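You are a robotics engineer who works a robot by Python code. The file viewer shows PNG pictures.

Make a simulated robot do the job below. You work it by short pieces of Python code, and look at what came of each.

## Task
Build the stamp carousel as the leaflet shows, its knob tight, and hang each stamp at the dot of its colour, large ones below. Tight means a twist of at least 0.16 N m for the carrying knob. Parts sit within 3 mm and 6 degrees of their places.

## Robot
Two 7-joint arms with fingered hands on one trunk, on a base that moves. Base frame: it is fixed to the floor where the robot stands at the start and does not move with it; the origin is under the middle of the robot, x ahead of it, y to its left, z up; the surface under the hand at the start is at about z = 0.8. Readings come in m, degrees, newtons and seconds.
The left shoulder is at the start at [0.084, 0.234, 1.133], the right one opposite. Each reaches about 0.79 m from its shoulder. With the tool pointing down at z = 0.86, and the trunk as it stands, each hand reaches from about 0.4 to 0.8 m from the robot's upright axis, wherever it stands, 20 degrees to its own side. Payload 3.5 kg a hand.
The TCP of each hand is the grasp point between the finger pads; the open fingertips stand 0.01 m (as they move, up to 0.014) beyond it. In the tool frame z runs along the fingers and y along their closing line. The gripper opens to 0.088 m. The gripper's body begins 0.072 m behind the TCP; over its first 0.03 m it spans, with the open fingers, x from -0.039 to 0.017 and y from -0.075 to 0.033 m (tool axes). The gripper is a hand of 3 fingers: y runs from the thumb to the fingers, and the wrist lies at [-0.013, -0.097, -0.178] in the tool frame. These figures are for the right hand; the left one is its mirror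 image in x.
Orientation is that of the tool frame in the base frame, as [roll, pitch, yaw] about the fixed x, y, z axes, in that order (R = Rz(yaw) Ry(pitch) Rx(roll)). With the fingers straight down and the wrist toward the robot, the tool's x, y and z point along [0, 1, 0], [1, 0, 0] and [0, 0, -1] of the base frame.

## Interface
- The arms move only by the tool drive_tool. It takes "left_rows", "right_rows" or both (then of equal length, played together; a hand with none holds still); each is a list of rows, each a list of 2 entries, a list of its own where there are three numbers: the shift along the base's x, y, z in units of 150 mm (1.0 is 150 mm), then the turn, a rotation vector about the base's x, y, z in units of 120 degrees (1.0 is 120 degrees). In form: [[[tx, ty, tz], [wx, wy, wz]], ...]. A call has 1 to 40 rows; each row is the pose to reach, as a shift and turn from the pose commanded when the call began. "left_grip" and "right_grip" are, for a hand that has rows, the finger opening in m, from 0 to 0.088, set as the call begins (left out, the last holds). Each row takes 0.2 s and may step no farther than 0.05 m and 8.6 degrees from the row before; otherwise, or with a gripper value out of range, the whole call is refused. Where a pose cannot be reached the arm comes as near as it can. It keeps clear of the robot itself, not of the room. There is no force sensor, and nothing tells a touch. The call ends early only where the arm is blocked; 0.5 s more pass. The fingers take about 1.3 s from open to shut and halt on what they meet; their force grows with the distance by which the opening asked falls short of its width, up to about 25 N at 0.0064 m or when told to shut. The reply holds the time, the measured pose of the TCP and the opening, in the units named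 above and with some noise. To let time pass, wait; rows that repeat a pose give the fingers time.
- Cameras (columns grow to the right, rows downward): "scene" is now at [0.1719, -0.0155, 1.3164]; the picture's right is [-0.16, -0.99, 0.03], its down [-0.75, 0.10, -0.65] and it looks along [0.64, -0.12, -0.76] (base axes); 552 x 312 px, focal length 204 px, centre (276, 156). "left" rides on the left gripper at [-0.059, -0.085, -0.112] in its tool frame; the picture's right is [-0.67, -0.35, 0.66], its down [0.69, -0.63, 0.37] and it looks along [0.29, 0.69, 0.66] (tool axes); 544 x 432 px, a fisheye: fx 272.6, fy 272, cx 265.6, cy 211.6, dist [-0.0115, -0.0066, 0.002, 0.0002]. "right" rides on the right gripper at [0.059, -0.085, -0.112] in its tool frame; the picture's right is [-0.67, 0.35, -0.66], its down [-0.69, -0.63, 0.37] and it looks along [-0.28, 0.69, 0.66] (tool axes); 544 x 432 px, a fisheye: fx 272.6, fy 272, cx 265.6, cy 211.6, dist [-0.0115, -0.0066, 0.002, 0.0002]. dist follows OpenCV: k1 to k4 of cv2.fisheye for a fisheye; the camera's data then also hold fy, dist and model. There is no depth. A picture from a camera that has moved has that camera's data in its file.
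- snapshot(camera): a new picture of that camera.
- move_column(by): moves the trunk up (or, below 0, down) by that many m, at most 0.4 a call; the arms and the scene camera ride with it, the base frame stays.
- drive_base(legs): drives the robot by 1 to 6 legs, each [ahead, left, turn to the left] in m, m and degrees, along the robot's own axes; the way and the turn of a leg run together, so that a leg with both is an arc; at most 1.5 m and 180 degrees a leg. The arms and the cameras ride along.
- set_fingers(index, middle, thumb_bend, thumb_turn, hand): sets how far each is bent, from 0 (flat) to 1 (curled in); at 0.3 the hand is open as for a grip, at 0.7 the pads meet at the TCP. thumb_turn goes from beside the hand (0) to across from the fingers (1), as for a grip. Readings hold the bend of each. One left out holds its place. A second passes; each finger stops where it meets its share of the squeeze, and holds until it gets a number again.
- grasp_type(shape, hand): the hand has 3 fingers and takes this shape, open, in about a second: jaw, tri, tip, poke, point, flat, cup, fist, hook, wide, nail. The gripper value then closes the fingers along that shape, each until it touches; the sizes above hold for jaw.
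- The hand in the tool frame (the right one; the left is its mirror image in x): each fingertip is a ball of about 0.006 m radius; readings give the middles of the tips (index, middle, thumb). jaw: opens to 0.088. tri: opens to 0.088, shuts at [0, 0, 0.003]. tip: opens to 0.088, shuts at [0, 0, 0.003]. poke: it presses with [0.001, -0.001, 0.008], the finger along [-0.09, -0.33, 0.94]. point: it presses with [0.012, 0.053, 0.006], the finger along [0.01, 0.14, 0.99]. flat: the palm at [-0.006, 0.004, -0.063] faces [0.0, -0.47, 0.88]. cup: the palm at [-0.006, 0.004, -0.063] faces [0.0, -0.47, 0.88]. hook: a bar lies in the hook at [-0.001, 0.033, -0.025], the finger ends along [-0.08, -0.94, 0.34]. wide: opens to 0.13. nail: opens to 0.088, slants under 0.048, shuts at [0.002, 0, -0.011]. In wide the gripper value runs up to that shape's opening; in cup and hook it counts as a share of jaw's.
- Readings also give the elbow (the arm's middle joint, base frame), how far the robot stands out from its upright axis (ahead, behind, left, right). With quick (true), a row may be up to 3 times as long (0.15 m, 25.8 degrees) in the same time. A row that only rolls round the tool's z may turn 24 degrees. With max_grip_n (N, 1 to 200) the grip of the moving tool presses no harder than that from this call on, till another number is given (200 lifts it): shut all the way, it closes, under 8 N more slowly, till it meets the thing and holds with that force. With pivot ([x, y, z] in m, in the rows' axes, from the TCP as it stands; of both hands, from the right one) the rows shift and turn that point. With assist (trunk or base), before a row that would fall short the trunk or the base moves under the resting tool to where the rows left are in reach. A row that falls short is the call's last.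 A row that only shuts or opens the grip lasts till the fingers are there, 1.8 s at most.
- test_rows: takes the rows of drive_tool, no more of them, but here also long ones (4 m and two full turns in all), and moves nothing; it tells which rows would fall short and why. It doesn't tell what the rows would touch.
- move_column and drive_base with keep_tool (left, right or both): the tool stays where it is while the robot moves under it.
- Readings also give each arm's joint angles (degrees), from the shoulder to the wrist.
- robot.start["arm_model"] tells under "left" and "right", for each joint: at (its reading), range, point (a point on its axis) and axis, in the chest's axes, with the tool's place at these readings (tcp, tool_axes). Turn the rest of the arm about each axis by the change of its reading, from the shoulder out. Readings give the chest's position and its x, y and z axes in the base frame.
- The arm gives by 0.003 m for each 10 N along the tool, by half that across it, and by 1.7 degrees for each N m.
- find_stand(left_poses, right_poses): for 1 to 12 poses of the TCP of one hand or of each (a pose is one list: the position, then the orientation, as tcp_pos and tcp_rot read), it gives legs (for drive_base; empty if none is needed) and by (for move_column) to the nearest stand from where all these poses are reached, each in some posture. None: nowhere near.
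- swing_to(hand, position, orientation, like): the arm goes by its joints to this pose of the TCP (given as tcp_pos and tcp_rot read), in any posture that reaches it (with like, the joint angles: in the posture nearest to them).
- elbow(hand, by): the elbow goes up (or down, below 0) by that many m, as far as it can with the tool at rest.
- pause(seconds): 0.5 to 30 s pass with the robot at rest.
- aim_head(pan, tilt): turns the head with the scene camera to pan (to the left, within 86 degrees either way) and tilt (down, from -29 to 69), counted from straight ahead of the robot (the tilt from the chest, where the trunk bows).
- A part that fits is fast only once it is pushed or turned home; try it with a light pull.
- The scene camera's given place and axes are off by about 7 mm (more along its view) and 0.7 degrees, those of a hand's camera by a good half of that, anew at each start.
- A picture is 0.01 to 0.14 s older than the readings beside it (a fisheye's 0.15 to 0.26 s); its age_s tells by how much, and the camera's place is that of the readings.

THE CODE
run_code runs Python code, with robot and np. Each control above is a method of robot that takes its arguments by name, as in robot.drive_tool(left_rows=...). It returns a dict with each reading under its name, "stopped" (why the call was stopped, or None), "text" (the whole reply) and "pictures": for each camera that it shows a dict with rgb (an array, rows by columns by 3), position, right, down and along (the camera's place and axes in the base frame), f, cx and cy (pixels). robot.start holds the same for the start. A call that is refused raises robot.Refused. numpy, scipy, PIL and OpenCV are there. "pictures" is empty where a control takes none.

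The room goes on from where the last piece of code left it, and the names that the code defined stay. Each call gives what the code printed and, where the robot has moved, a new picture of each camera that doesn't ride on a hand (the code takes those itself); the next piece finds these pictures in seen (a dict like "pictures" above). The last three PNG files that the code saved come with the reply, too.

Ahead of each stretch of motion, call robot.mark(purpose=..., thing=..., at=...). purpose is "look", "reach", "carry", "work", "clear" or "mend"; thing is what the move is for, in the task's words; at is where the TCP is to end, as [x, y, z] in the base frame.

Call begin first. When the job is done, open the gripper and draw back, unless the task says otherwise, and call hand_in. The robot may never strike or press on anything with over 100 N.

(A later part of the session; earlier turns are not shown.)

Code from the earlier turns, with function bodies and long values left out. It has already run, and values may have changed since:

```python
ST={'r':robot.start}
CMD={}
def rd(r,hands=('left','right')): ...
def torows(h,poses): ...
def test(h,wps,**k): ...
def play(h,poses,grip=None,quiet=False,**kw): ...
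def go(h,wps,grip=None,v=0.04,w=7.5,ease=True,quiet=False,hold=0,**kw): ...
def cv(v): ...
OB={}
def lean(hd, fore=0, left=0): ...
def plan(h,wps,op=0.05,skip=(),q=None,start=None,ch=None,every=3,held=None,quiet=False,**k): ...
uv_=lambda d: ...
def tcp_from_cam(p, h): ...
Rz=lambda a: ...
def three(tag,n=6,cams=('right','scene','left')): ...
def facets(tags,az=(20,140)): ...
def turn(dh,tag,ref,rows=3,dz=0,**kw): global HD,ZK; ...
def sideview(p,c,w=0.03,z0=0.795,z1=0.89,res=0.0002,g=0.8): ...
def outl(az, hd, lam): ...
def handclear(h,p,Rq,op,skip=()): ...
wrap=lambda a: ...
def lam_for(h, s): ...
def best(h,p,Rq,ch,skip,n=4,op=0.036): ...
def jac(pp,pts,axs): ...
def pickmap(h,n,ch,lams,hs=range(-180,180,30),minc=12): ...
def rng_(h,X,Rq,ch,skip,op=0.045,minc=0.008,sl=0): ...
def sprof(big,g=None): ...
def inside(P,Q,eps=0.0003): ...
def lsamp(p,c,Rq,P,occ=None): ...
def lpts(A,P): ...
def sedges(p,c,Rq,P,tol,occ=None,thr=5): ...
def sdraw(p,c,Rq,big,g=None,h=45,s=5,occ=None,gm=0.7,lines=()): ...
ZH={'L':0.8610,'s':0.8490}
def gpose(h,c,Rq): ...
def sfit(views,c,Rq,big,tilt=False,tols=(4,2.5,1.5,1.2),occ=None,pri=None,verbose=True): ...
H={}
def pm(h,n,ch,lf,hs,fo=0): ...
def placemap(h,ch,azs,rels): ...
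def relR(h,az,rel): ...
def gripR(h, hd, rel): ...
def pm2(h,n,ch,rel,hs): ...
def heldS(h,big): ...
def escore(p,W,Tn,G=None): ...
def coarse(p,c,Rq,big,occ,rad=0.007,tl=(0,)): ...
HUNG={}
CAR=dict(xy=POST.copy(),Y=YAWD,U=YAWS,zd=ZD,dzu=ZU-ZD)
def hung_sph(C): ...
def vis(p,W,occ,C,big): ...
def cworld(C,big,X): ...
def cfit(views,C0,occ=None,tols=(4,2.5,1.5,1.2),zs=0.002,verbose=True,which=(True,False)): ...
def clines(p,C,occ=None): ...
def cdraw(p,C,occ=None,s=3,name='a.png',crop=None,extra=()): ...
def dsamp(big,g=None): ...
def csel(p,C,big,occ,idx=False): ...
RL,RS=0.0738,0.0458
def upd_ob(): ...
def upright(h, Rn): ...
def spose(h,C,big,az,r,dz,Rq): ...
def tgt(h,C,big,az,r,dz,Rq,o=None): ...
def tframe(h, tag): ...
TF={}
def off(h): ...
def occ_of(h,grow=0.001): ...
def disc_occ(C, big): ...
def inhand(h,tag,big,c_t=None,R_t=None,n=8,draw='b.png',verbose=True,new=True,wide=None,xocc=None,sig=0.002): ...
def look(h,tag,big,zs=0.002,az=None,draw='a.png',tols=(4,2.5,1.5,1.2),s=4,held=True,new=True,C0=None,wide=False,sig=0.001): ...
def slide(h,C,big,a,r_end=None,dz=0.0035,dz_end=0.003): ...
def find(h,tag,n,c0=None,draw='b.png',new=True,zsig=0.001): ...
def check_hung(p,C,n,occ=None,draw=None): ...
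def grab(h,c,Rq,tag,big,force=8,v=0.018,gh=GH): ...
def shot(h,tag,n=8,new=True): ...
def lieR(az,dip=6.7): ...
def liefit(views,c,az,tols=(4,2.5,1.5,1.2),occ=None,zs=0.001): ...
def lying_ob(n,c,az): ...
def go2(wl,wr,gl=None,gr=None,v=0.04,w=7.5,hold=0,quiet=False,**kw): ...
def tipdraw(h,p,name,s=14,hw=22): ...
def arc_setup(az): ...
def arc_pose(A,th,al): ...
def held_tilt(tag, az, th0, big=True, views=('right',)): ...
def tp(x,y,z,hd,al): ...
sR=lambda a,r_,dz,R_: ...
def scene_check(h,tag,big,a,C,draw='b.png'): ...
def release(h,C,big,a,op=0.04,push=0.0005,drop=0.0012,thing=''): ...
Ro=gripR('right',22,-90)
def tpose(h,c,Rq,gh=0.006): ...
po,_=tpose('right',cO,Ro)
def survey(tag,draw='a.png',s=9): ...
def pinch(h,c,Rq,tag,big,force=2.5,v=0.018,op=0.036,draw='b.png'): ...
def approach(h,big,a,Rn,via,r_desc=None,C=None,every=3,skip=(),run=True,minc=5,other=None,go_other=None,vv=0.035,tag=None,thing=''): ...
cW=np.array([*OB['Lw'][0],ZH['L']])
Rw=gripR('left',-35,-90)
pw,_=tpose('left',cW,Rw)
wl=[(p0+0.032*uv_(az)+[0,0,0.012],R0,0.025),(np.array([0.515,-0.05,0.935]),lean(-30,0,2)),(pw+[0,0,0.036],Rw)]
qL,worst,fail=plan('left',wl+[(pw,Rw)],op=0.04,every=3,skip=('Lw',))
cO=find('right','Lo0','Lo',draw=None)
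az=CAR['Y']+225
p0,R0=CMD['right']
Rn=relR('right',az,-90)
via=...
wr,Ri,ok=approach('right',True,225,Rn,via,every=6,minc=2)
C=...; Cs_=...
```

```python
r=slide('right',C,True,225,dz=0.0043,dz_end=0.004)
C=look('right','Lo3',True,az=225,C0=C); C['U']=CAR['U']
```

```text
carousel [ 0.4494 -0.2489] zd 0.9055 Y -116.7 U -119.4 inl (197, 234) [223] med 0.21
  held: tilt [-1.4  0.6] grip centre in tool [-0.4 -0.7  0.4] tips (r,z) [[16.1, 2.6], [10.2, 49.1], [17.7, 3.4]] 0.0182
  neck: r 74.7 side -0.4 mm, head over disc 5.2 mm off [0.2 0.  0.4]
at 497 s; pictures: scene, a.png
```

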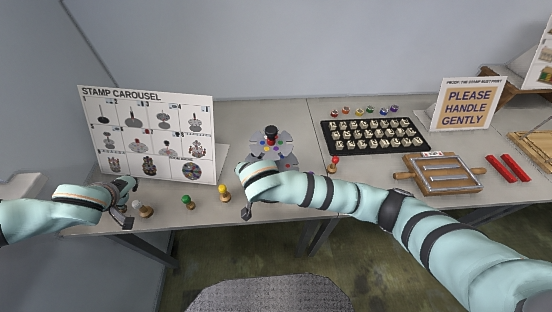

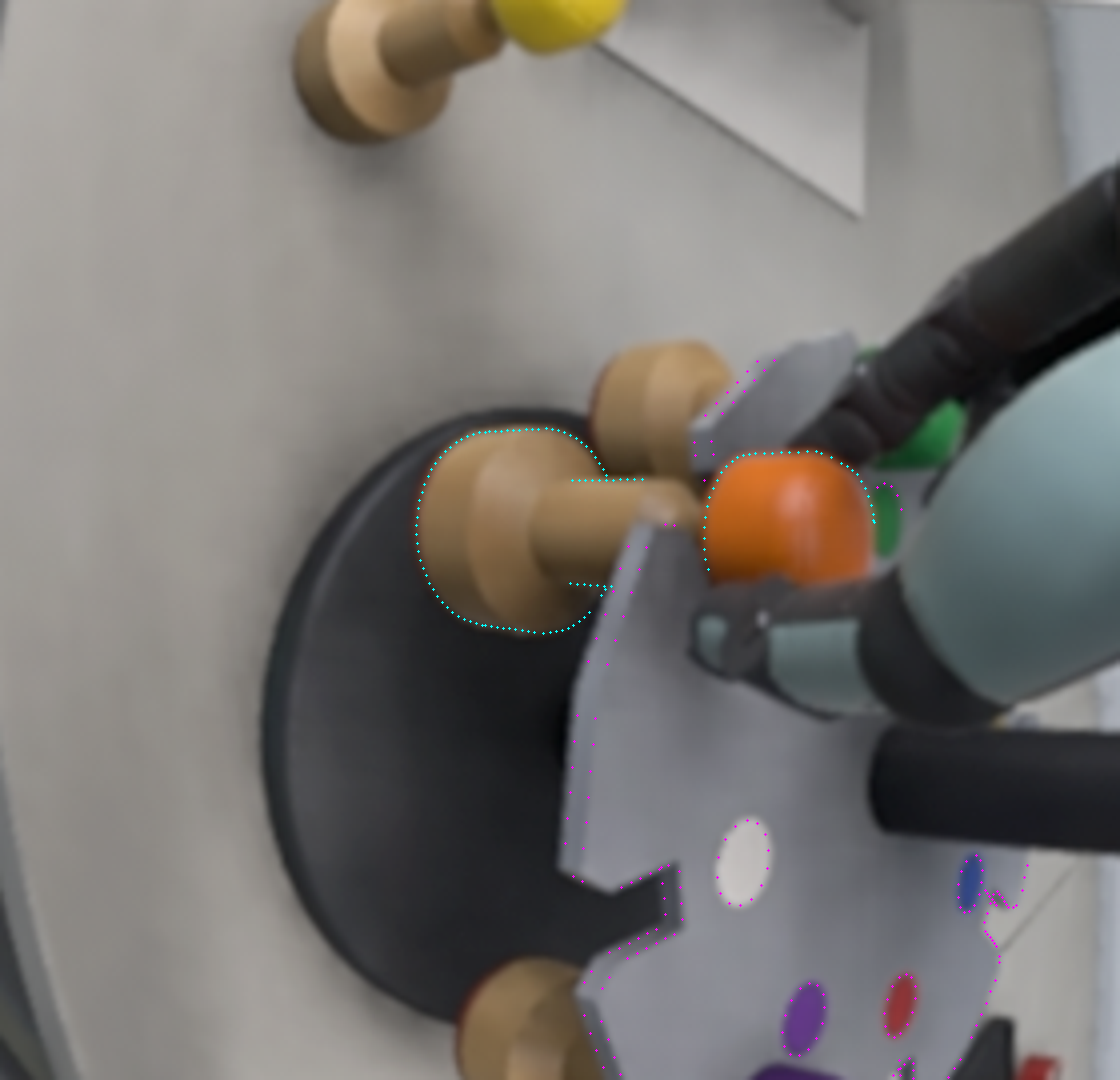

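```python
release('right',C,True,225,drop=0.0026,thing='large orange stamp')
HUNG['Lo']=(True,225); CAR.update(Y=-116.8); upd_ob()
az=CAR['Y']+225; p0,R0=CMD['right']
cR=np.array([*OB['Lr'][0],ZH['L']]); Rr=gripR('right',55,-90); pr,_=tpose('right',cR,Rr)
wr=[(p0+0.032*uv_(az)+[0,0,0.014],R0,0.025),(np.array([0.375,-0.16,0.95]),Rz(8)*R0),(np.array([0.325,-0.26,0.955]),Rz(24)*R0),(np.array([0.345,-0.38,0.935]),Rz(33)*R0),(pr+[0,0,0.036],Rr)]
qR,worst,fail=plan('right',wr+[(pr,Rr)],op=0.04,every=3,skip=('Lr',)); print(worst,fail); t=test('right',wr+[(pr,Rr)])
```

```text
0 [ 0.42  -0.157  0.925]  [  46   15  -61  109   42 -107   63] elbz 1.03 [(13, 'hLo', 1), (15, 'D', 2)] arm (39, 'd_on', 13) body 79
3 [ 0.384 -0.157  0.945]  [  44   19  -61  120   46 -111   61] elbz 1.02 [(26, 'hLo', 1), (39, 'D', 1)] arm (61, 'd_on', 13) body 68
6 [ 0.36  -0.191  0.952]  [  43   30  -59  128   49 -104   53] elbz 1.04 [(34, 'd_on', 7), (37, 'hLo', 1)] arm (60, 'd_on', 13) body 68
9 [ 0.34  -0.23   0.954]  [ 41  42 -57 133  51 -91  42] elbz 1.06 [(28, 'd_on', 7), (40, 'D', 0)] arm (64, 'd_on', 13) body 74
12 [ 0.327 -0.271  0.953]  [ 38  53 -53 135  54 -76  29] elbz 1.09 [(32, 'd_on', 7), (33, 'hLp', 1)] arm (75, 'd_on', 13) body 84
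15 [ 0.334 -0.314  0.946]  [ 38  61 -52 129  59 -62  14] elbz 1.12 [(25, 'hLp', 0), (36, 'D', 0)] arm (76, 'd_on', 13) body 118
18 [ 0.341 -0.358  0.939]  [ 39  66 -52 123  68 -50  -2] elbz 1.14 [(42, 'D', 0), (47, 'hLp', 3)] arm (90, 'd_on', 13) body 161
21 [ 0.354 -0.398  0.929]  [ 41  69 -54 114  80 -43 -20] elbz 1.16 [(52, 'sp', 0), (56, 'D', 0)] arm (107, 'd_on', 13) body 208
24 [ 0.373 -0.437  0.916]  [ 43  67 -56 103  93 -42 -38] elbz 1.16 [(50, 'sp', 0), (72, 'D', 3)] arm (127, 'd_on', 13) body 246
27 [ 0.389 -0.47   0.899]  [ 44  63 -55  92 104 -44 -53] elbz 1.14 [(65, 'sp', 3), (66, 'tray', 1)] arm (132, 'sp', 13) body 260
29 [ 0.389 -0.47   0.87 ]  [ 42  60 -55  88 104 -42 -57] elbz 1.13 [(48, 'tray', 1), (50, 'sp', 3)] arm (109, 'sp', 13) body 256
(13, 'hLo', 1) False
every row is in reach
right fingertips at the last pose, as now bent (base frame): [[0.407, -0.45, 0.865], [0.382, -0.468, 0.908], [0.376, -0.493, 0.866]]
at 499 s; pictures: scene
```

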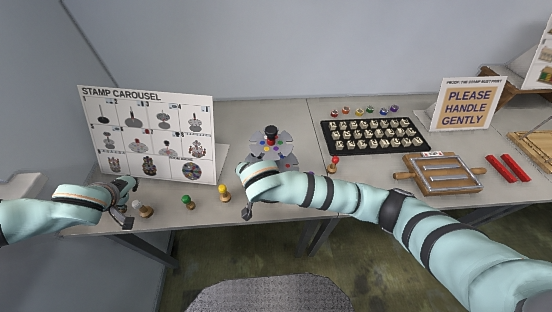

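```python
robot.mark(purpose='reach',thing='large red stamp',at=list(pr))
r=go('right',wr,v=0.035)
Cs_=survey('s3'); CAR.update(Y=Cs_['Y']); upd_ob()
robot.mark(purpose='reach',thing='large white stamp',at=list(pw))
cW=find('left','Lw0','Lw',draw=None); pinch('left',cW+[0,0,0.001],Rw,'Lw1',True); OB.pop('Lw')
az=CAR['Y']+270; p0,R0=CMD['left']; Rn=relR('left',az,-90)
via=[(p0+[0,0,0.02],R0,0.02),(p0+[-0.012,-0.025,0.085],Rz(-8)*R0),(np.array([0.44,-0.03,0.965]),Rz(-40)*R0),(np.array([0.36,-0.17,0.955]),Rz(5)*Rn)]
wl,Ri,ok=approach('left',True,270,Rn,via,every=3,minc=2)
```

```text
right t 502.1 [0.3884, -0.4706, 0.9049] [180.0, 21.6, 145.0] open 0.0386 J [44.3, 64.4, -54.7, 93.2, 104.2, -44.7, -51.2] elb [0.0101, -0.5411, 1.1475]
  err mm [-0.9 -1.  -0.6] deg 0.4
  carousel [ 0.4502 -0.251 ] zd 0.9047 Y -116.4 U -118.4 inl (501, 521) [220, 290] med 0.18
  hung Lp r 73.1 side 0.7 dz -0.0
  hung Lg r 74.1 side 0.5 dz -0.0
  hung Lo r 73.2 side 0.6 dz -0.0
  stamp [0.5425 0.1459 0.8611] tilt [-0.  0.] n 183 inl 173 med 0.23
  off [-1.2 -0.8  0.8]
  held: tilt [ 0.4 -0. ] grip centre in tool [-0.7  0.2  2. ] tips (r,z) [[16.3, 5.5], [9.6, 49.9], [17.4, 5.3]] 0.0223
  tips from the grip centre (tool axes) [[0.9, 16.3, 1.0], [0.8, -17.3, 1.1]]
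0 [0.542 0.144 0.89 ]  [ 40  84 -73 126  34 -70  85] elbz 1.21 [(12, 'table', 32), (37, 'wall', 24)] arm (37, 'wall', 24) body 178
3 [0.534 0.128 0.931]  [ 44  88 -71 132  40 -70  80] elbz 1.23 [(35, 'wall', 24), (53, 'table', 32)] arm (35, 'wall', 24) body 166
6 [0.521 0.104 0.957]  [ 48  89 -70 137  44 -70  75] elbz 1.24 [(36, 'wall', 24), (62, 'sg', 32)] arm (36, 'wall', 24) body 148
9 [0.498 0.067 0.959]  [ 50  85 -71 139  44 -72  72] elbz 1.23 [(28, 'sg', 32), (42, 'wall', 24)] arm (42, 'wall', 24) body 122
12 [0.476 0.029 0.961]  [ 52  79 -72 141  45 -74  68] elbz 1.21 [(18, 'sg', 32), (53, 'wall', 24)] arm (53, 'wall', 24) body 101
15 [ 0.453 -0.009  0.964]  [ 55  73 -73 141  47 -75  64] elbz 1.20 [(35, 'sg', 32), (52, 'Ly', 32)] arm (69, 'wall', 24) body 84
18 [ 0.432 -0.044  0.964]  [ 57  67 -74 140  48 -75  58] elbz 1.19 [(31, 'Ly', 32), (68, 'sg', 32)] arm (88, 'wall', 24) body 76
21 [ 0.412 -0.078  0.962]  [ 60  62 -76 138  49 -72  52] elbz 1.18 [(30, 'Ly', 32), (69, 'D', 32)] arm (108, 'wall', 24) body 75
24 [ 0.393 -0.112  0.959]  [ 63  56 -78 135  50 -68  44] elbz 1.17 [(42, 'D', 32), (46, 'hLo', 32)] arm (98, 'd_on', 13) body 79
27 [ 0.374 -0.146  0.957]  [ 66  51 -79 131  53 -63  36] elbz 1.17 [(22, 'D', 32), (33, 'hLo', 32)] arm (81, 'd_on', 13) body 86
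30 [ 0.352 -0.184  0.949]  [ 69  44 -81 125  55 -58  28] elbz 1.16 [(13, 'D', 32), (44, 'fLo', 32)] arm (65, 'd_on', 13) body 96
33 [ 0.36  -0.206  0.916]  [ 67  39 -84 116  53 -52  21] elbz 1.15 [(3, 'D', 34), (26, 'base', 32)] arm (40, 'd_on', 13) body 118
worst (3, 'D', 34) in slot (10, 'hLp', 1) [ 70.  39. -84. 111.  57. -47.  15.] False every row is in reach
at 504 s; pictures: scene, a.png, b.png
```

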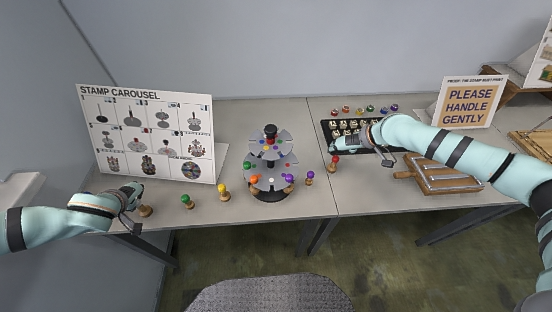

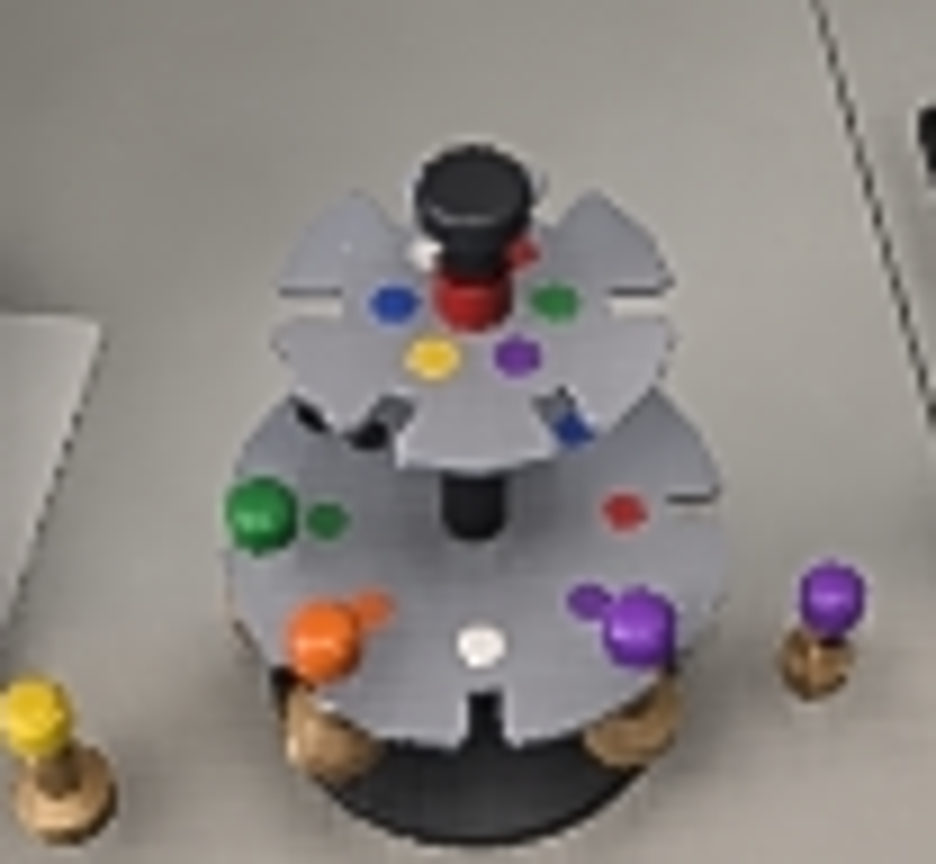

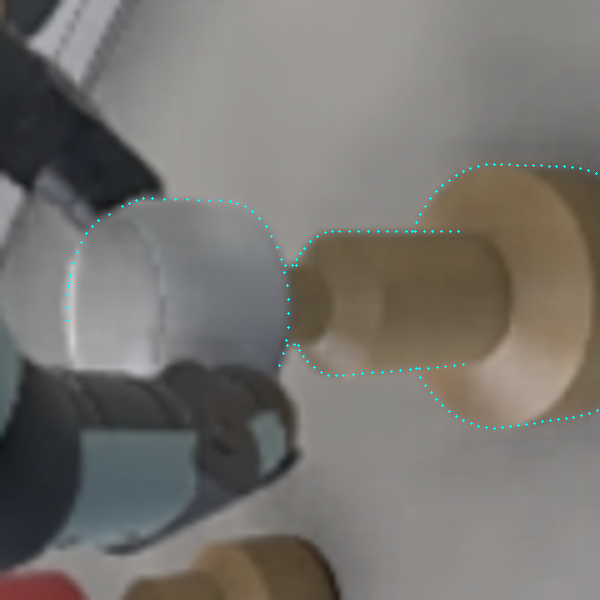

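```python
import inspect
print(CAR); print(HUNG); print(list(OB.keys()))
for w in wl: print(np.round(w[0],4), np.round(w[1].as_euler('xyz',degrees=True),1) if hasattr(w[1],'as_euler') else np.round(w[1],2))
print(az, ok)
print(H)
```

```text
{'xy': array([ 0.4505, -0.2512]), 'Y': np.float64(-116.42512584310731), 'U': -119.4, 'zd': 0.904, 'dzu': np.float64(0.11172085035348768)}
{'Lk': (True, 135), 'Lp': (True, 315), 'Lg': (True, 180), 'Lo': (True, 225)}
['Ly', 'Lb', 'sg', 'sr', 'sp', 'sy', 'sw', 'sb', 'base', 'slS', 'D', 'slL', 'd_on', 'knob', 'hLk', 'fLk', 'Lr', 'hLp', 'fLp', 'hLg', 'fLg', 'hLo', 'fLo']
[0.5416 0.1437 0.8906] [180. -22.  55.]
[0.5296 0.1187 0.9556] [180. -22.  47.]
[ 0.44  -0.03   0.965] [180. -22.  15.]
[ 0.36  -0.17   0.955] [-180.   -22.   -21.4]
[ 0.3448 -0.1984  0.9421] [179.8 -22.2 -26.4]
[ 0.3502 -0.2011  0.9201] [179.8 -22.2 -26.4]
[ 0.36   -0.206   0.9163] [179.8 -22.2 -26.4]
153.5748741568927 True
{'left': (array([-0.0029,  0.0002,  0.0076]), Rotation.from_matrix(array([[ 0.5299,  0.7594,  0.3775],
                            [ 0.8195, -0.5731,  0.0026],
                            [ 0.2183,  0.308 , -0.926 ]])), array([0.545 , 0.1454, 0.8623]), Rotation.from_matrix(array([[ 1.    , -0.    ,  0.0078],
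                            [ 0.    ,  1.    , -0.0003],
                            [-0.0078,  0.0003,  1.    ]])), {'position': array([0.4212, 0.113 , 0.9541]), 'right': array([-0.5028, -0.1115, -0.8572]), 'down': array([-0.0782,  0.9934, -0.0834]), 'along': array([ 0.8609,  0.0252, -0.5082]), 'f': 272.6, 'cx': 265.6, 'cy': 211.6, 'fy': 272.0, 'dist': array([-0.0115, -0.0066,  0.002 ,  0.0002]), 'model': 'fisheye', 'age_s': 0.191, 'rgb': array([[[1, 0, 0],
        [0, 0, 0],
        [0, 0, 0],
        ...,
        [0, 0, 0],
        [0, 0, 0],
        [0, 0, 0]],

       [[0, 0, 0],
        [1, 0, 0],
        [0, 0, 0],
        ...,
        [0, 0, 0],
        [0, 0, 0],
        [0, 0, 0]],

       [[1, 0, 0],
        [0, 0, 0],
        [0, 0, 0],
        ...,
        [0, 0, 0],
        [0, 0, 0],
        [0, 0, 0]],

       ...,

       [[0, 0, 0],
        [0, 0, 0],
        [0, 0, 0],
        ...,
        [0, 0, 0],
        [0, 0, 0],
        [0, 0, 0]],

       [[0, 0, 0],
        [0, 0, 0],
        [0, 0, 0],
        ...,
        [0, 0, 0],
        [0, 0, 0],
        [0, 0, 0]],

       [[0, 0, 1],
        [0, 0, 0],
        [0, 0, 0],
        ...,
        [0, 0, 0],
        [0, 0, 0],
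        [0, 0, 0]]], shape=(432, 544, 3), dtype=uint8)}), 'right': (array([ 0.0017, -0.0006,  0.006 ]), Rotation.from_matrix(array([[-0.3521,  0.8644, -0.359 ],
                            [ 0.9269,  0.3754, -0.0052],
                            [ 0.1303, -0.3346, -0.9333]])), array([ 0.4262, -0.1778,  0.9107]), Rotation.from_matrix(array([[ 0.997 ,  0.0738, -0.0243],
                            [-0.0735,  0.9972,  0.0109],
                            [ 0.0251, -0.009 ,  0.9996]])), {'position': array([ 0.3099, -0.1084,  1.0023]), 'right': array([ 0.4347, -0.2604,  0.8621]), 'down': array([-0.3627, -0.9268, -0.0971]), 'along': array([ 0.8243, -0.2705, -0.4973]), 'f': 272.6, 'cx': 265.6, 'cy': 211.6, 'fy': 272.0, 'dist': array([-0.0115, -0.0066,  0.002 ,  0.0002]), 'model': 'fisheye', 'age_s': 0.184, 'rgb': array([[[0, 1, 0],
        [0, 0, 0],
        [0, 0, 0],
        ...,
        [1, 1, 1],
        [0, 0, 0],
        [0, 0, 1]],

       [[0, 0, 0],
        [0, 0, 0],
        [0, 0, 0],
        ...,
        [0, 0, 0],
        [0, 0, 0],
        [0, 0, 0]],

       [[1, 0, 0],
        [0, 0, 0],
        [0, 0, 0],
        ...,
        [0, 0, 0],
        [0, 0, 0],
        [0, 0, 0]],

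       ...,

       [[0, 0, 0],
        [0, 0, 0],
        [0, 0, 0],
        ...,
        [0, 0, 0],
        [0, 0, 0],
        [0, 0, 0]],

       [[0, 0, 0],
        [0, 0, 0],
        [0, 0, 0],
        ...,
        [0, 0, 0],
        [0, 0, 0],
        [0, 0, 0]],

       [[0, 0, 0],
        [0, 1, 0],
        [0, 0, 0],
        ...,
        [0, 0, 0],
        [0, 0, 0],
        [0, 0, 0]]], shape=(432, 544, 3), dtype=uint8)})}
at 504 s; pictures: none, as the robot has not moved
```

```python
robot.mark(purpose='carry',thing='large white stamp',at=[float(x) for x in wl[-1][0]])
go('left',wl,v=0.032,hold=2)
C=look('left','Lw2',True,az=270,wide=True)
print(C)
```

```text
left t 509.1 [0.3635, -0.2047, 0.9164] [179.9, -22.2, -26.5] open 0.0225 J [66.7, 39.7, -83.4, 116.7, 52.8, -51.6, 20.0] elb [0.4559, 0.1664, 1.1497]
  err mm [3.5 1.3 0.1] deg 0.13
  carousel [ 0.4517 -0.2498] zd 0.9042 Y -116.3 U -119.4 inl (110, 126) [115] med 0.20
  held: tilt [ 0.1 -0.9] grip centre in tool [-0.7  0.4  1.9] tips (r,z) [[16.2, 5.5], [10.5, 49.7], [17.5, 5.0]] 0.0225
  neck: r 96.7 side 2.6 mm, head over disc 3.1 mm off [-3.9  3.1  1. ]
{'xy': array([ 0.4517, -0.2498]), 'Y': np.float64(-116.33169841749272), 'U': np.float64(-119.4), 'zd': np.float64(0.9041997473413594), 'dzu': np.float64(0.11172085035348768), 'q': (110, 126), 'neck': array([0.0967, 0.0026, 0.0031])}
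at 509 s; pictures: scene, a.png
```

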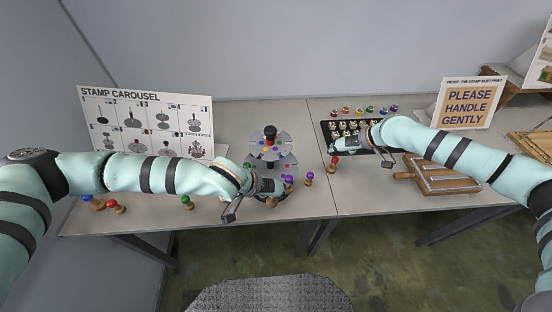

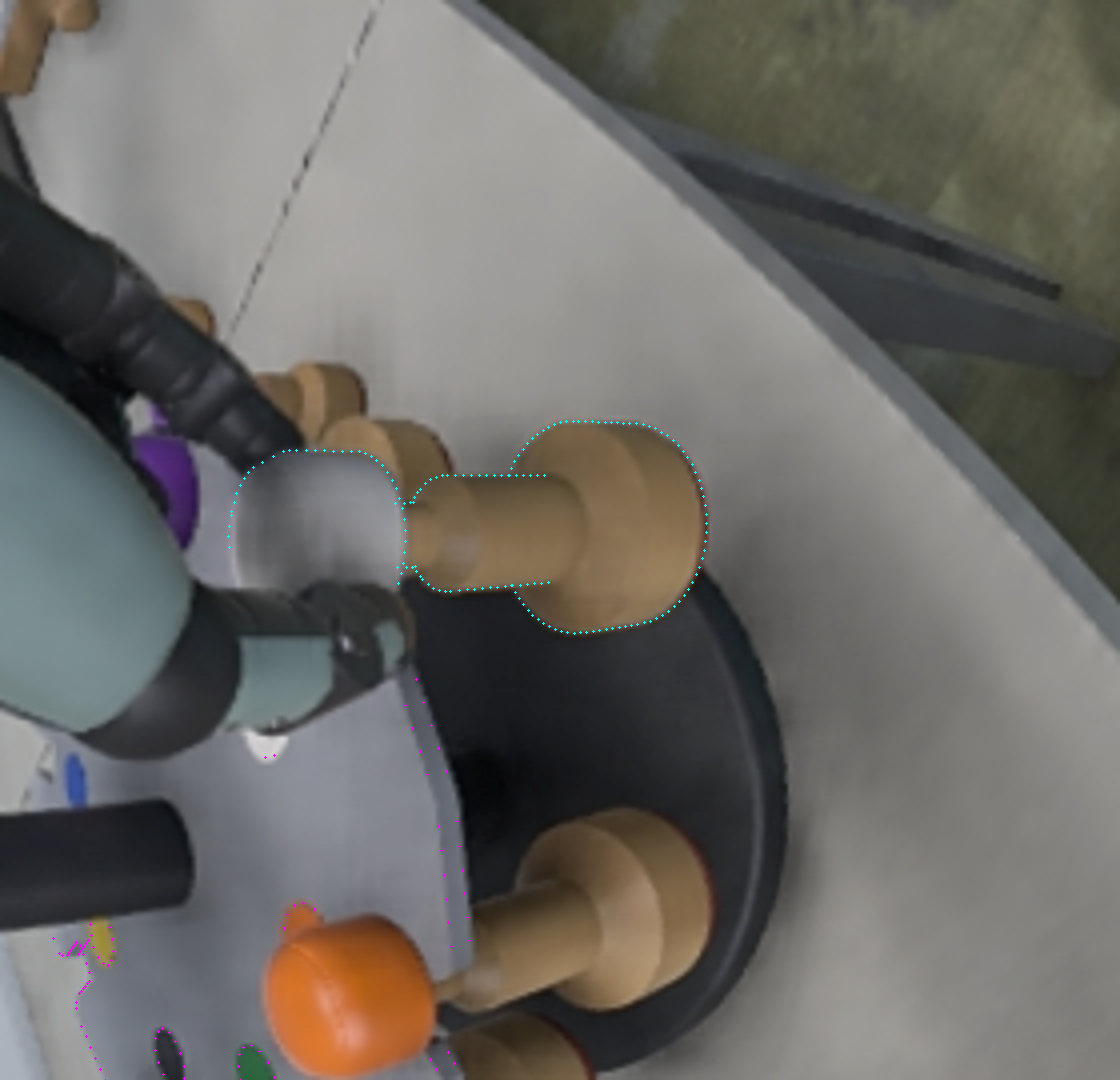

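```python
am=robot.start['arm_model']['left']
print(am.keys() if isinstance(am,dict) else type(am))
try:
    for j in am['joints']: print(j['range'])
except Exception as e:
    print(e, am)
print(ST['r']['text'][:1500])
print(off('left') if callable(off) else off)
print(CMD['left'])
```

```text
dict_keys(['at', 'range', 'point', 'axis', 'slides', 'tcp', 'tool_axes'])
'joints' {'at': [94.04, 48.54, -48.74, 108.33, 109.49, -128.18, 117.1], 'range': [[-66.0, 170.0], [-23.0, 147.0], [-147.0, 147.0], [2.0, 144.0], [-164.0, 164.0], [-164.0, 164.0], [-172.0, 172.0]], 'point': [[0.0362, 0.1739, 0.0006], [0.056, 0.235, 0.021], [0.1329, 0.2783, 0.0403], [0.3223, 0.3558, 0.0988], [0.3539, 0.2769, 0.1433], [0.365, 0.0971, 0.2164], [0.4053, 0.0971, 0.179]], 'axis': [[0.0008, -0.9556, -0.2947], [-0.0736, -0.294, 0.953], [-0.8513, -0.4792, -0.2136], [0.3979, -0.3244, -0.8582], [-0.057, 0.9249, -0.376], [-0.8909, 0.3943, -0.2254], [-0.7332, 0.0006, 0.68]], 'slides': [False, False, False, False, False, False, False], 'tcp': [0.4917, 0.0843, 0.0584], 'tool_axes': [[0.0, 1.0, -0.0009], [0.9843, 0.0002, 0.1763], [0.1763, -0.0009, -0.9843]]}
t: 509.1
left_tcp_pos: [0.3635, -0.2047, 0.9164]
left_tcp_rot: [179.9, -22.2, -26.5]
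left_opening: 0.0225
left_shape: tip
left_bend: [0.59, 0.96, 0.61, 1.0]
left_fingertips: [[0.0002, 0.0165, 0.003], [0.0072, -0.0028, -0.0422], [0.0001, -0.0171, 0.0031]]
left_joint angles: [66.7, 39.7, -83.4, 116.7, 52.8, -51.6, 20.0]
left_elbow: [0.4559, 0.1664, 1.1497]
right_tcp_pos: [0.3893, -0.4705, 0.9044]
right_tcp_rot: [180.0, 21.6, 144.9]
right_opening: 0.0386
right_shape: tip
right_bend: [0.51, 0.93, 0.5, 1.0]
right_fingertips: [[-0.0007, 0.0266, 0.004], [-0.0069, -0.003, -0.0399], [0.0004, -0.0271, 0.0017]]
right_joint angles: [44.3, 64.4, -54.7, 93.4, 103.9, -44.5, -51.0]
right_elbow: [0.0115, -0.5419, 1.1473]
left joints allow a turn about the tool's z of: [270.0, -110.0]
trunk travel left (down, up): [-0.309, 0.145]
robot x, y, heading: [0.0293, -0.0213, -25.3]
stands out: [0.533, 0.26, 0.416, 0.548]
chest position: [0.0199, -0.0204, 1.2346]
chest axes: [[0.9042, -0.4229, -0.0599], [0.4237, 0.9058, 0.0009], [0.0539, -0.0262, 0.9982]]
head pan, tilt: [-4.9, 47.9]
[-0.0039  0.0031  0.001 ]
(array([ 0.36  , -0.206 ,  0.9163]), Rotation.from_matrix(array([[ 0.8297, -0.445 ,  0.337 ],
                            [-0.4112, -0.8955, -0.1702],
                            [ 0.3775,  0.0026, -0.926 ]])))
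at 509 s; pictures: none, as the robot has not moved
```

```python
import dis,io
def src(f):
    s=io.StringIO(); dis.dis(f,file=s,depth=0); 
    out=[]
    for l in s.getvalue().splitlines():
        p=l.split()
        if '(' in l and l.rstrip().endswith(')'):
            op=[x for x in p if x.isupper() and len(x)>3]
            out.append(l[l.index('(')+1:l.rindex(')')])
        elif 'CALL' in l: out.append('CALL')
        elif 'SUBSCR' in l: out.append('[]')
        elif 'RETURN' in l: out.append('RET')
    print(f.__name__,':',' '.join(out).replace('NULL + ','').replace(' + NULL','').replace('NULL|self + ','.'))
for f in [off,TF,slide,spose,release,tgt,go,play,shot]: src(f); print()
```

```text
off : CMD h [] 0 [] TF h [] 0 [] - RET

Traceback (most recent call last):
  File "code282", line 14, in <module>
    for f in [off,TF,slide,spose,release,tgt,go,play,shot]: src(f); print()
                                                            ~~~^^^
  File "code282", line 3, in src
    s=io.StringIO(); dis.dis(f,file=s,depth=0);
                     ~~~~~~~^^^^^^^^^^^^^^^^^^
TypeError: don't know how to disassemble dict objects
at 509 s; pictures: none, as the robot has not moved
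```

```python
print(TF['left'])
for f in [slide,spose,release,tgt,go,play,shot,look,approach,pinch,find]: src(f); print()
```

```text
(array([ 0.3639, -0.2091,  0.9154]), Rotation.from_matrix(array([[ 0.8279, -0.4446,  0.342 ],
                            [-0.4124, -0.8957, -0.1663],
                            [ 0.3803, -0.0034, -0.9249]])))
slide : big to L1 C 'Y' [] to L2 C 'U' [] a + az, C 'neck' [] r0, s0 z0, r_end to L4 big to L3 RL to L4 RS r_end CMD h [] p0, Rq ps ((0.12, 0.7), (0.36, 1), (0.62, 1), (0.85, 1), (1, 1), (1, 1)) to L6 t, u ps append|self p0 Rz az CALL apply|self r_end, r0 - t * s0 u * 0 CALL + 0 0 dz, z0 - u * dz_end, dz - t * + + Rq CALL to L5 play h, ps True ('quiet',) CALL RET

spose : np array|self C 'xy' [] C 'zd' [] big to L1 0 to L2 C 'dzu' [] + dz + CALL r uv_ az CALL * + c, c Rq apply|self H h [] 0 [] CALL - Rq RET

release : big to L1 C 'Y' [] to L2 C 'U' [] a + az, C 'neck' [] r0, s0 z0 CMD h [] p0, Rq big to L3 RL to L4 RS push - r0 - dr p0 Rz az CALL apply|self np clip|self dr -0.004 0 CALL 0 0 CALL + 0 0 min 0 drop, z0 - CALL + p1 play h, p1 Rq 2 * True ('quiet',) CALL robot mark|self 'clear' thing list p1 0.035 uv_ az CALL * + (0, 0, 0.02) + CALL ('purpose', 'thing', 'at') CALL play h, p1 Rq op True ('grip', 'quiet') CALL RET

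tgt : spose h, C big, az r, dz Rq CALL p, R_ p, o to L1 off h CALL + R_ RET o + R_ RET

go : path CMD h [] wps INTRINSIC_LIST_TO_TUPLE v, w ease ('v', 'w', 'ease') CALL poses, poses poses -1 [] hold * += poses play h, poses grip, quiet kw CALL RET

play : poses to L4 poses None 40 poses 40 None poses, part h '_rows' + torows h, part CALL a grip to L2 float grip CALL a, h '_grip' + [] robot drive_tool () a kw CALL r, r ST 'r' [] part -1 [] CMD h [] np array|self r, h '_tcp_pos' + [] CALL part -1 [] 0 [] - err np degrees|self RE r, h '_tcp_rot' + [] CALL part -1 [] 1 [] inv|self CALL * magnitude|self CALL CALL ea r get|self 'stopped' CALL to L3 print r 'text' [] CALL sync r, h CALL r RET poses to L4 to L1 quiet to L5 rd r h CALL print '  err mm' np round|self err 1000 * 1 CALL 'deg' round ea 2 CALL CALL r RET

shot : new to L1 time sleep|self 0.45 CALL three tag, n h CALL h 0 [] upper|self CALL tag + k tcp_from_cam V k [] 1 [] h CALL TF h [] cv k CALL RET

look : big C0 to L1 CAR C0 shot h, tag 8 new CALL p occ_of h CALL occ TF h [] pt Rt big <code object <lambda> at 0x7fe4eed6a4f0, file "code236", line 28> closure body held to L2 np vstack|self occ body pt Rt apply|self H h [] 0 [] CALL + Rt H h [] 1 [] * CALL CALL occ cfit p C0, occ zs, tols ('zs', 'tols') CALL C ex_ held to L7 np vstack|self disc_occ C big CALL hung_sph C CALL CALL xo inhand h, tag big H h [] None 2 INTRINSIC_LIST_TO_TUPLE None False xo wide, sig ('draw', 'new', 'xocc', 'wide', 'sig') CALL H h [] H h [] ct _ c Rq p big to L3 C 'Y' [] to L4 C 'U' [] az + a Rz a CALL apply|self c 0.0065 Rq apply|self (0, 0, 1) CALL * - C 'xy' [] 0 - CALL d C 'zd' [] big to L5 0 to L6 C 'dzu' [] + zt np array|self d 0 [] d 1 [] c 2 [] zt - CALL C 'neck' [] print '  neck: r %.1f side %.1f mm, head over disc %.1f mm' tuple C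 'neck' [] 1000 * CALL % 'off' np round|self off h CALL 1000 * 1 CALL CALL sprof big CALL P c Rq apply|self lpts lsamp p c Rq P np vstack|self occ_of h CALL xo CALL CALL P CALL 0 [] CALL + ex_ draw to L10 cdraw p C occ, s draw ex_ h 'left' bool(==) to L8 (200, 130, 480, 400) to L9 (60, 130, 340, 400) ('s', 'name', 'extra', 'crop') CALL C RET

approach : h big C Ri C to L1 CAR C big to L2 C 'Y' [] to L3 C 'U' [] a + az upright h Rn CALL Ri r_desc to L5 big to L4 0.118 to L5 0.086 r_desc big to L6 0.101 to L7 0.073 rm C Ri big h <code object <lambda> at 0x7fe4ee4f6d30, file "code270", line 4> closure sP list via CALL sP az r_desc 0.03 CALL (0.03,) + sP az r_desc 0.006 - 0.008 CALL (0.018,) + sP az rm 0.0042 CALL (0.014,) + + wps plan h wps 0.02 every heldS h big CALL skip, every 50 > ('op', 'every', 'held', 'skip', 'quiet') CALL q worst fail big to L8 'D' to L9 'd_on' own plan h sP az big to L10 RL to L11 RS 0.004 CALL 0.04 q wps -1 [] None 2 own tuple skip CALL + True ('op', 'q', 'start', 'skip', 'quiet') CALL q2 w2 f2 robot test_rows () h '_rows' + torows h path CMD h [] wps sP az big to L12 RL to L13 RS 0.004 CALL + INTRINSIC_LIST_TO_TUPLE 'v' 0.04 CALL None None -1 [] None None 1 [] None None -1 [] None 40 CALL CALL t 'every row' t 'text' [] ok print 'worst' worst 'in slot' w2 np round|self q2 CALL fail to L14 f2 t 'text' [] None 160 split|self '\n' CALL 0 [] CALL wps Ri ok to L15 fail to L15 f2 to L15 worst 0 [] minc >= to L15 w2 0 [] minc >= RET

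pinch : np array|self c CALL 0 0 GH + Rq apply|self TIP h [] CALL - off h CALL + p go h, p Rq v 5 True op ('v', 'w', 'quiet', 'grip') CALL play h CMD h [] 0.0 force True ('grip', 'max_grip_n', 'quiet') CALL r inhand h, tag big, draw ('draw',) CALL H h [] H h [] ct, Rt_ c, Rq_ _ TF h [] pt Rt Rt inv|self CALL apply|self pt Rt apply|self r, h '_fingertips' + [] CALL + c GH Rq_ apply|self (0, 0, 1) CALL * + - CALL 0 2 [] tp_ print '  tips from the grip centre (tool axes)' np round|self tp_ 1000 * 1 CALL tolist|self CALL CALL None

find : n zsig n 0 [] 'L' == big shot h, tag 8 new CALL p occ_of h CALL oc, c0 to L1 np array|self OB n [] 0 [] ZH n 0 [] [] CALL to L2 c0 c0 coarse p, c0 I0 big, oc 0.0056 CALL c, _ sfit p c I0 big, oc (3, 2, 1.5, 1.2) n zsig <code object <lambda> at 0x7fe4ee9921f0, file "code240", line 11> closure ('occ', 'tols', 'pri') CALL c, _ draw to L3 Image fromarray|self sdraw p, c I0 big, oc 60 ('occ', 'h') CALL CALL save|self draw CALL print '  off' np round|self off h CALL 1000 * 1 CALL CALL c RET
at 509 s; pictures: none, as the robot has not moved
```

```python
for i in range(3):
    r=robot.snapshot(camera='left')
    print(r['t'] if 't' in r else '', r.get('left_tcp_pos'), r.get('left_tcp_rot'), r.get('left_joint angles'), np.round(tcp_from_cam(r['pictures']['left'],'left')[0],4))
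src(tcp_from_cam); src(three); src(cv)
```

```text
None None None [ 0.3639 -0.2091  0.9154]
 None None None [ 0.3639 -0.2091  0.9154]
 None None None [ 0.3639 -0.2091  0.9154]
tcp_from_cam : robot start r P0 h [] p0 RE r, h '_tcp_rot' + [] CALL Rq, Rq inv|self CALL as_matrix|self CALL camR p0 CALL @ Rc, Rq inv|self CALL apply|self p0 'position' [] np array|self r, h '_tcp_pos' + [] CALL - CALL tc camR p CALL Rc T @ Rt, p 'position' [] Rt, tc @ - Rot from_matrix|self Rt CALL RET
three : cams to L2 c_, c_ snap c_, n CALL V c_ 0 [] upper|self CALL tag + [] to L1 cams c_ to L5 c_ cv c_ 0 [] upper|self CALL tag + CALL to L4 c_ RET c_
cv : cor V v [] 1 [] V v [] 0 [] None VE get|self v CALL CALL RET
at 509 s; pictures: none, as the robot has not moved
```

```python
robot.mark(purpose='carry',thing='large white stamp',at=[0.385,-0.217,0.917])
slide('left',C,True,270,r_end=RL+0.001,dz=0.0043,dz_end=0.004)
rd(ST['r'],'left'); print(CMD['left'][0])
C=look('left','Lw3',True,az=270,C0=C)
print(C)
```

```text
Traceback (most recent call last):
  File "code285", line 3, in <module>
    rd(ST['r'],'left'); print(CMD['left'][0])
    ~~^^^^^^^^^^^^^^^^
  File "code5", line 20, in rd
    print(h,'t',r['t'],r[h+'_tcp_pos'],r[h+'_tcp_rot'],'open',r[h+'_opening'],'J',r[h+'_joint angles'],'elb',r[h+'_elbow'])
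                       ~^^^^^^^^^^^^^^
KeyError: 'l_tcp_pos'
at 510 s; pictures: scene
```

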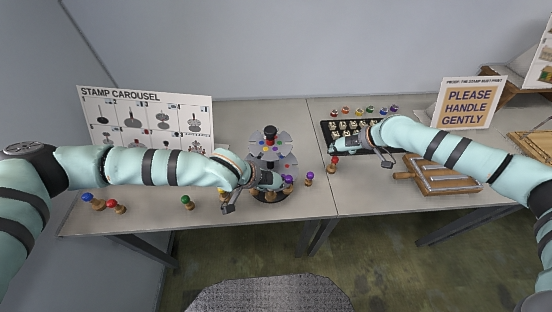

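```python
rd(ST['r'],['left']); print(CMD['left'][0])
C=look('left','Lw3',True,az=270,C0=C)
print(C)
```

```text
left t 510.4 [0.3823, -0.2131, 0.9164] [179.9, -22.2, -26.5] open 0.0225 J [68.6, 40.0, -83.9, 112.8, 55.8, -47.6, 15.5] elb [0.4618, 0.1654, 1.158]
[ 0.3808 -0.2133  0.9172]
  carousel [ 0.4533 -0.2512] zd 0.9033 Y -117.3 U -119.4 inl (150, 167) [156] med 0.19
  held: tilt [ 2.  -1.5] grip centre in tool [-0.6  0.5  2.2] tips (r,z) [[16.0, 5.6], [12.1, 49.6], [17.7, 5.4]] 0.0225
  neck: r 78.6 side -0.1 mm, head over disc 3.6 mm off [-3.1  1.5  2.1]
{'xy': array([ 0.4533, -0.2512]), 'Y': np.float64(-117.2587677952805), 'U': np.float64(-119.4), 'zd': np.float64(0.9032878440850296), 'dzu': np.float64(0.11172085035348768), 'q': (150, 167), 'neck': array([ 0.0786, -0.0001,  0.0036])}
at 510 s; pictures: a.png
```

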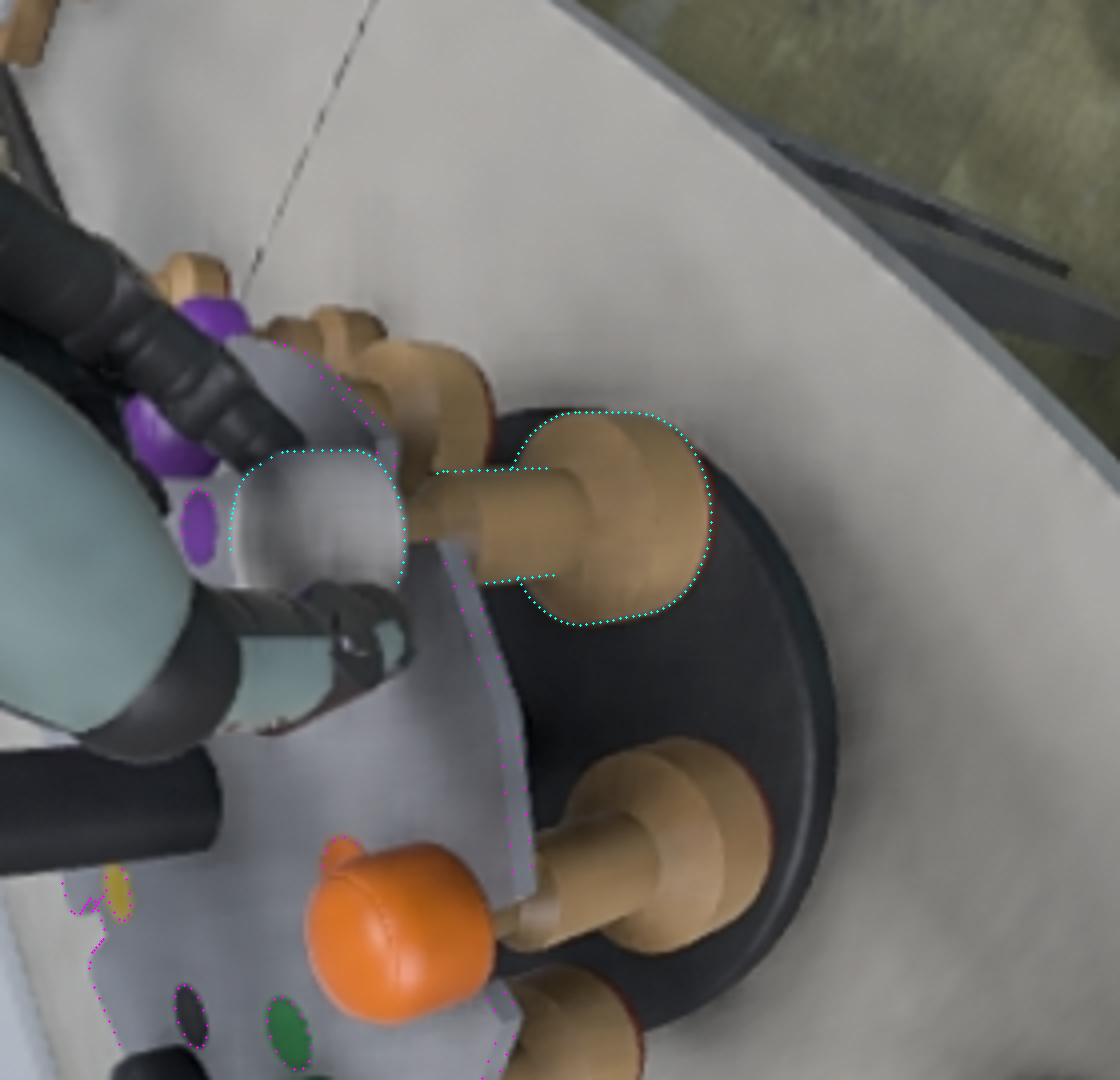

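```python
def swing_wps(h,C,dang,n=None,dr=0.0,az=None):
    p0,R0=CMD[h]; ax=np.array([*C['xy'],0])+np.array([*off(h)[:2],0])
    n=n or int(np.ceil(abs(dang)/5.0))
    out=[]
    ts=np.linspace(0,1,n+1)[1:]
    for t in ts:
        s=t*t*(3-2*t)*0.5+t*0.5
        Rr_=Rz(dang*s)
        v=p0-ax
        if dr: v=v+dr*t*np.array([*uv_(az)[:2],0])
        out.append((ax+Rr_.apply(v),Rr_*R0))
    return out
print(uv_(30))
sw=swing_wps('left',C,-45,n=9,dr=-0.001,az=C['Y']+270)
print([np.round(s[0],4).tolist() for s in sw])
t=robot.test_rows(left_rows=torows('left',sw)); print(t['text'][:300])
res=plan('left',sw,op=0.03,skip=('D','hLo','hLp','hLg','fLo','fLp','fLg'),every=2)
print(res)
```

```text
[0.866 0.5   0.   ]
[[0.3831, -0.2095, 0.9172], [0.3866, -0.2043, 0.9172], [0.3913, -0.1985, 0.9172], [0.3971, -0.1927, 0.9172], [0.4037, -0.1873, 0.9172], [0.4106, -0.1829, 0.9172], [0.4172, -0.1795, 0.9172], [0.423, -0.1772, 0.9172], [0.4272, -0.1759, 0.9172]]
every row is in reach
left fingertips at the last pose, as now bent (base frame): [[0.413, -0.182, 0.915], [0.428, -0.166, 0.96], [0.445, -0.171, 0.914]]
0 [ 0.383 -0.21   0.917]  [ 70  41 -85 112  59 -43  10] elbz 1.17 [(19, 'd_on', 13), (52, 'slL', 1)] arm (19, 'd_on', 13) body 145
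2 [ 0.388 -0.203  0.917]  [ 74  43 -89 111  66 -36  -3] elbz 1.18 [(19, 'd_on', 13), (52, 'slL', 1)] arm (19, 'd_on', 13) body 157
4 [ 0.393 -0.197  0.917]  [ 78  44 -95 109  77 -28 -19] elbz 1.21 [(19, 'd_on', 13), (52, 'slL', 1)] arm (19, 'd_on', 13) body 168
6 [ 0.399 -0.191  0.917]  [ 81  45 -99 106  95 -24 -42] elbz 1.22 [(19, 'd_on', 13), (52, 'slL', 1)] arm (19, 'd_on', 13) body 177
8 [ 0.405 -0.186  0.917]  [ 78  46 -94 103 111 -30 -61] elbz 1.21 [(19, 'd_on', 13), (52, 'slL', 1)] arm (19, 'd_on', 13) body 186
10 [ 0.412 -0.182  0.917]  [ 75  46 -90 100 121 -39 -73] elbz 1.20 [(19, 'd_on', 13), (52, 'slL', 1)] arm (19, 'd_on', 13) body 194
12 [ 0.42  -0.179  0.917]  [ 73  45 -86  96 129 -47 -81] elbz 1.19 [(19, 'd_on', 13), (52, 'slL', 1)] arm (19, 'd_on', 13) body 200
14 [ 0.427 -0.176  0.917]  [ 72  44 -84  91 135 -55 -88] elbz 1.18 [(19, 'd_on', 13), (52, 'slL', 1)] arm (19, 'd_on', 13) body 205
(array([ 72.0785,  44.0478, -83.8612,  91.3769, 134.9756, -55.2902, -87.9201]), (19, 'd_on', 13), np.False_)
at 510 s; pictures: scene
```

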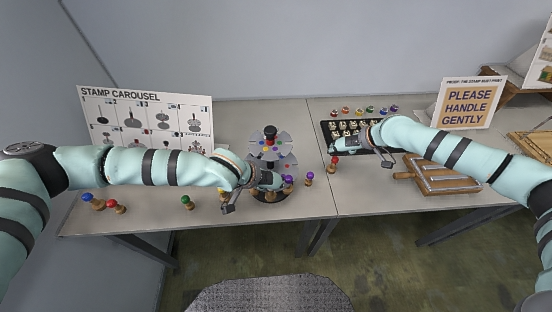

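```python
sw=swing_wps('left',C,-45,n=14,dr=-0.001,az=C['Y']+270)
robot.mark(purpose='work',thing='lower disc, turned by the large white stamp',at=[float(x) for x in sw[-1][0]])
play('left',sw+[sw[-1]]*2)
C0=dict(C); C0['Y']=C['Y']-45
CAR['Y']=C0['Y']; upd_ob()
C=look('left','Lw4',True,az=270,C0=C0,wide=True)
print(C)
```

```text
left t 513.7 [0.4279, -0.1755, 0.9164] [179.5, -22.0, -71.2] open 0.0215 J [72.0, 44.3, -83.9, 91.6, 135.1, -55.4, -88.0] elb [0.4689, 0.1767, 1.1836]
  err mm [ 0.7  0.4 -0.8] deg 0.36
  carousel [ 0.4521 -0.2505] zd 0.9036 Y -161.2 U -119.4 inl (140, 162) [151] med 0.22
  held: tilt [ 0.4 -0.9] grip centre in tool [-0.8  0.8  2.3] tips (r,z) [[17.1, 5.9], [11.9, 51.9], [16.7, 6.2]] 0.0215
  neck: r 75.0 side 0.0 mm, head over disc 3.3 mm off [-1.7  3.5  1.8]
{'xy': array([ 0.4521, -0.2505]), 'Y': np.float64(-161.2424787794245), 'U': np.float64(-119.4), 'zd': np.float64(0.9036494584337462), 'dzu': np.float64(0.11172085035348768), 'q': (140, 162), 'neck': array([0.075 , 0.    , 0.0033])}
at 514 s; pictures: scene, a.png
```

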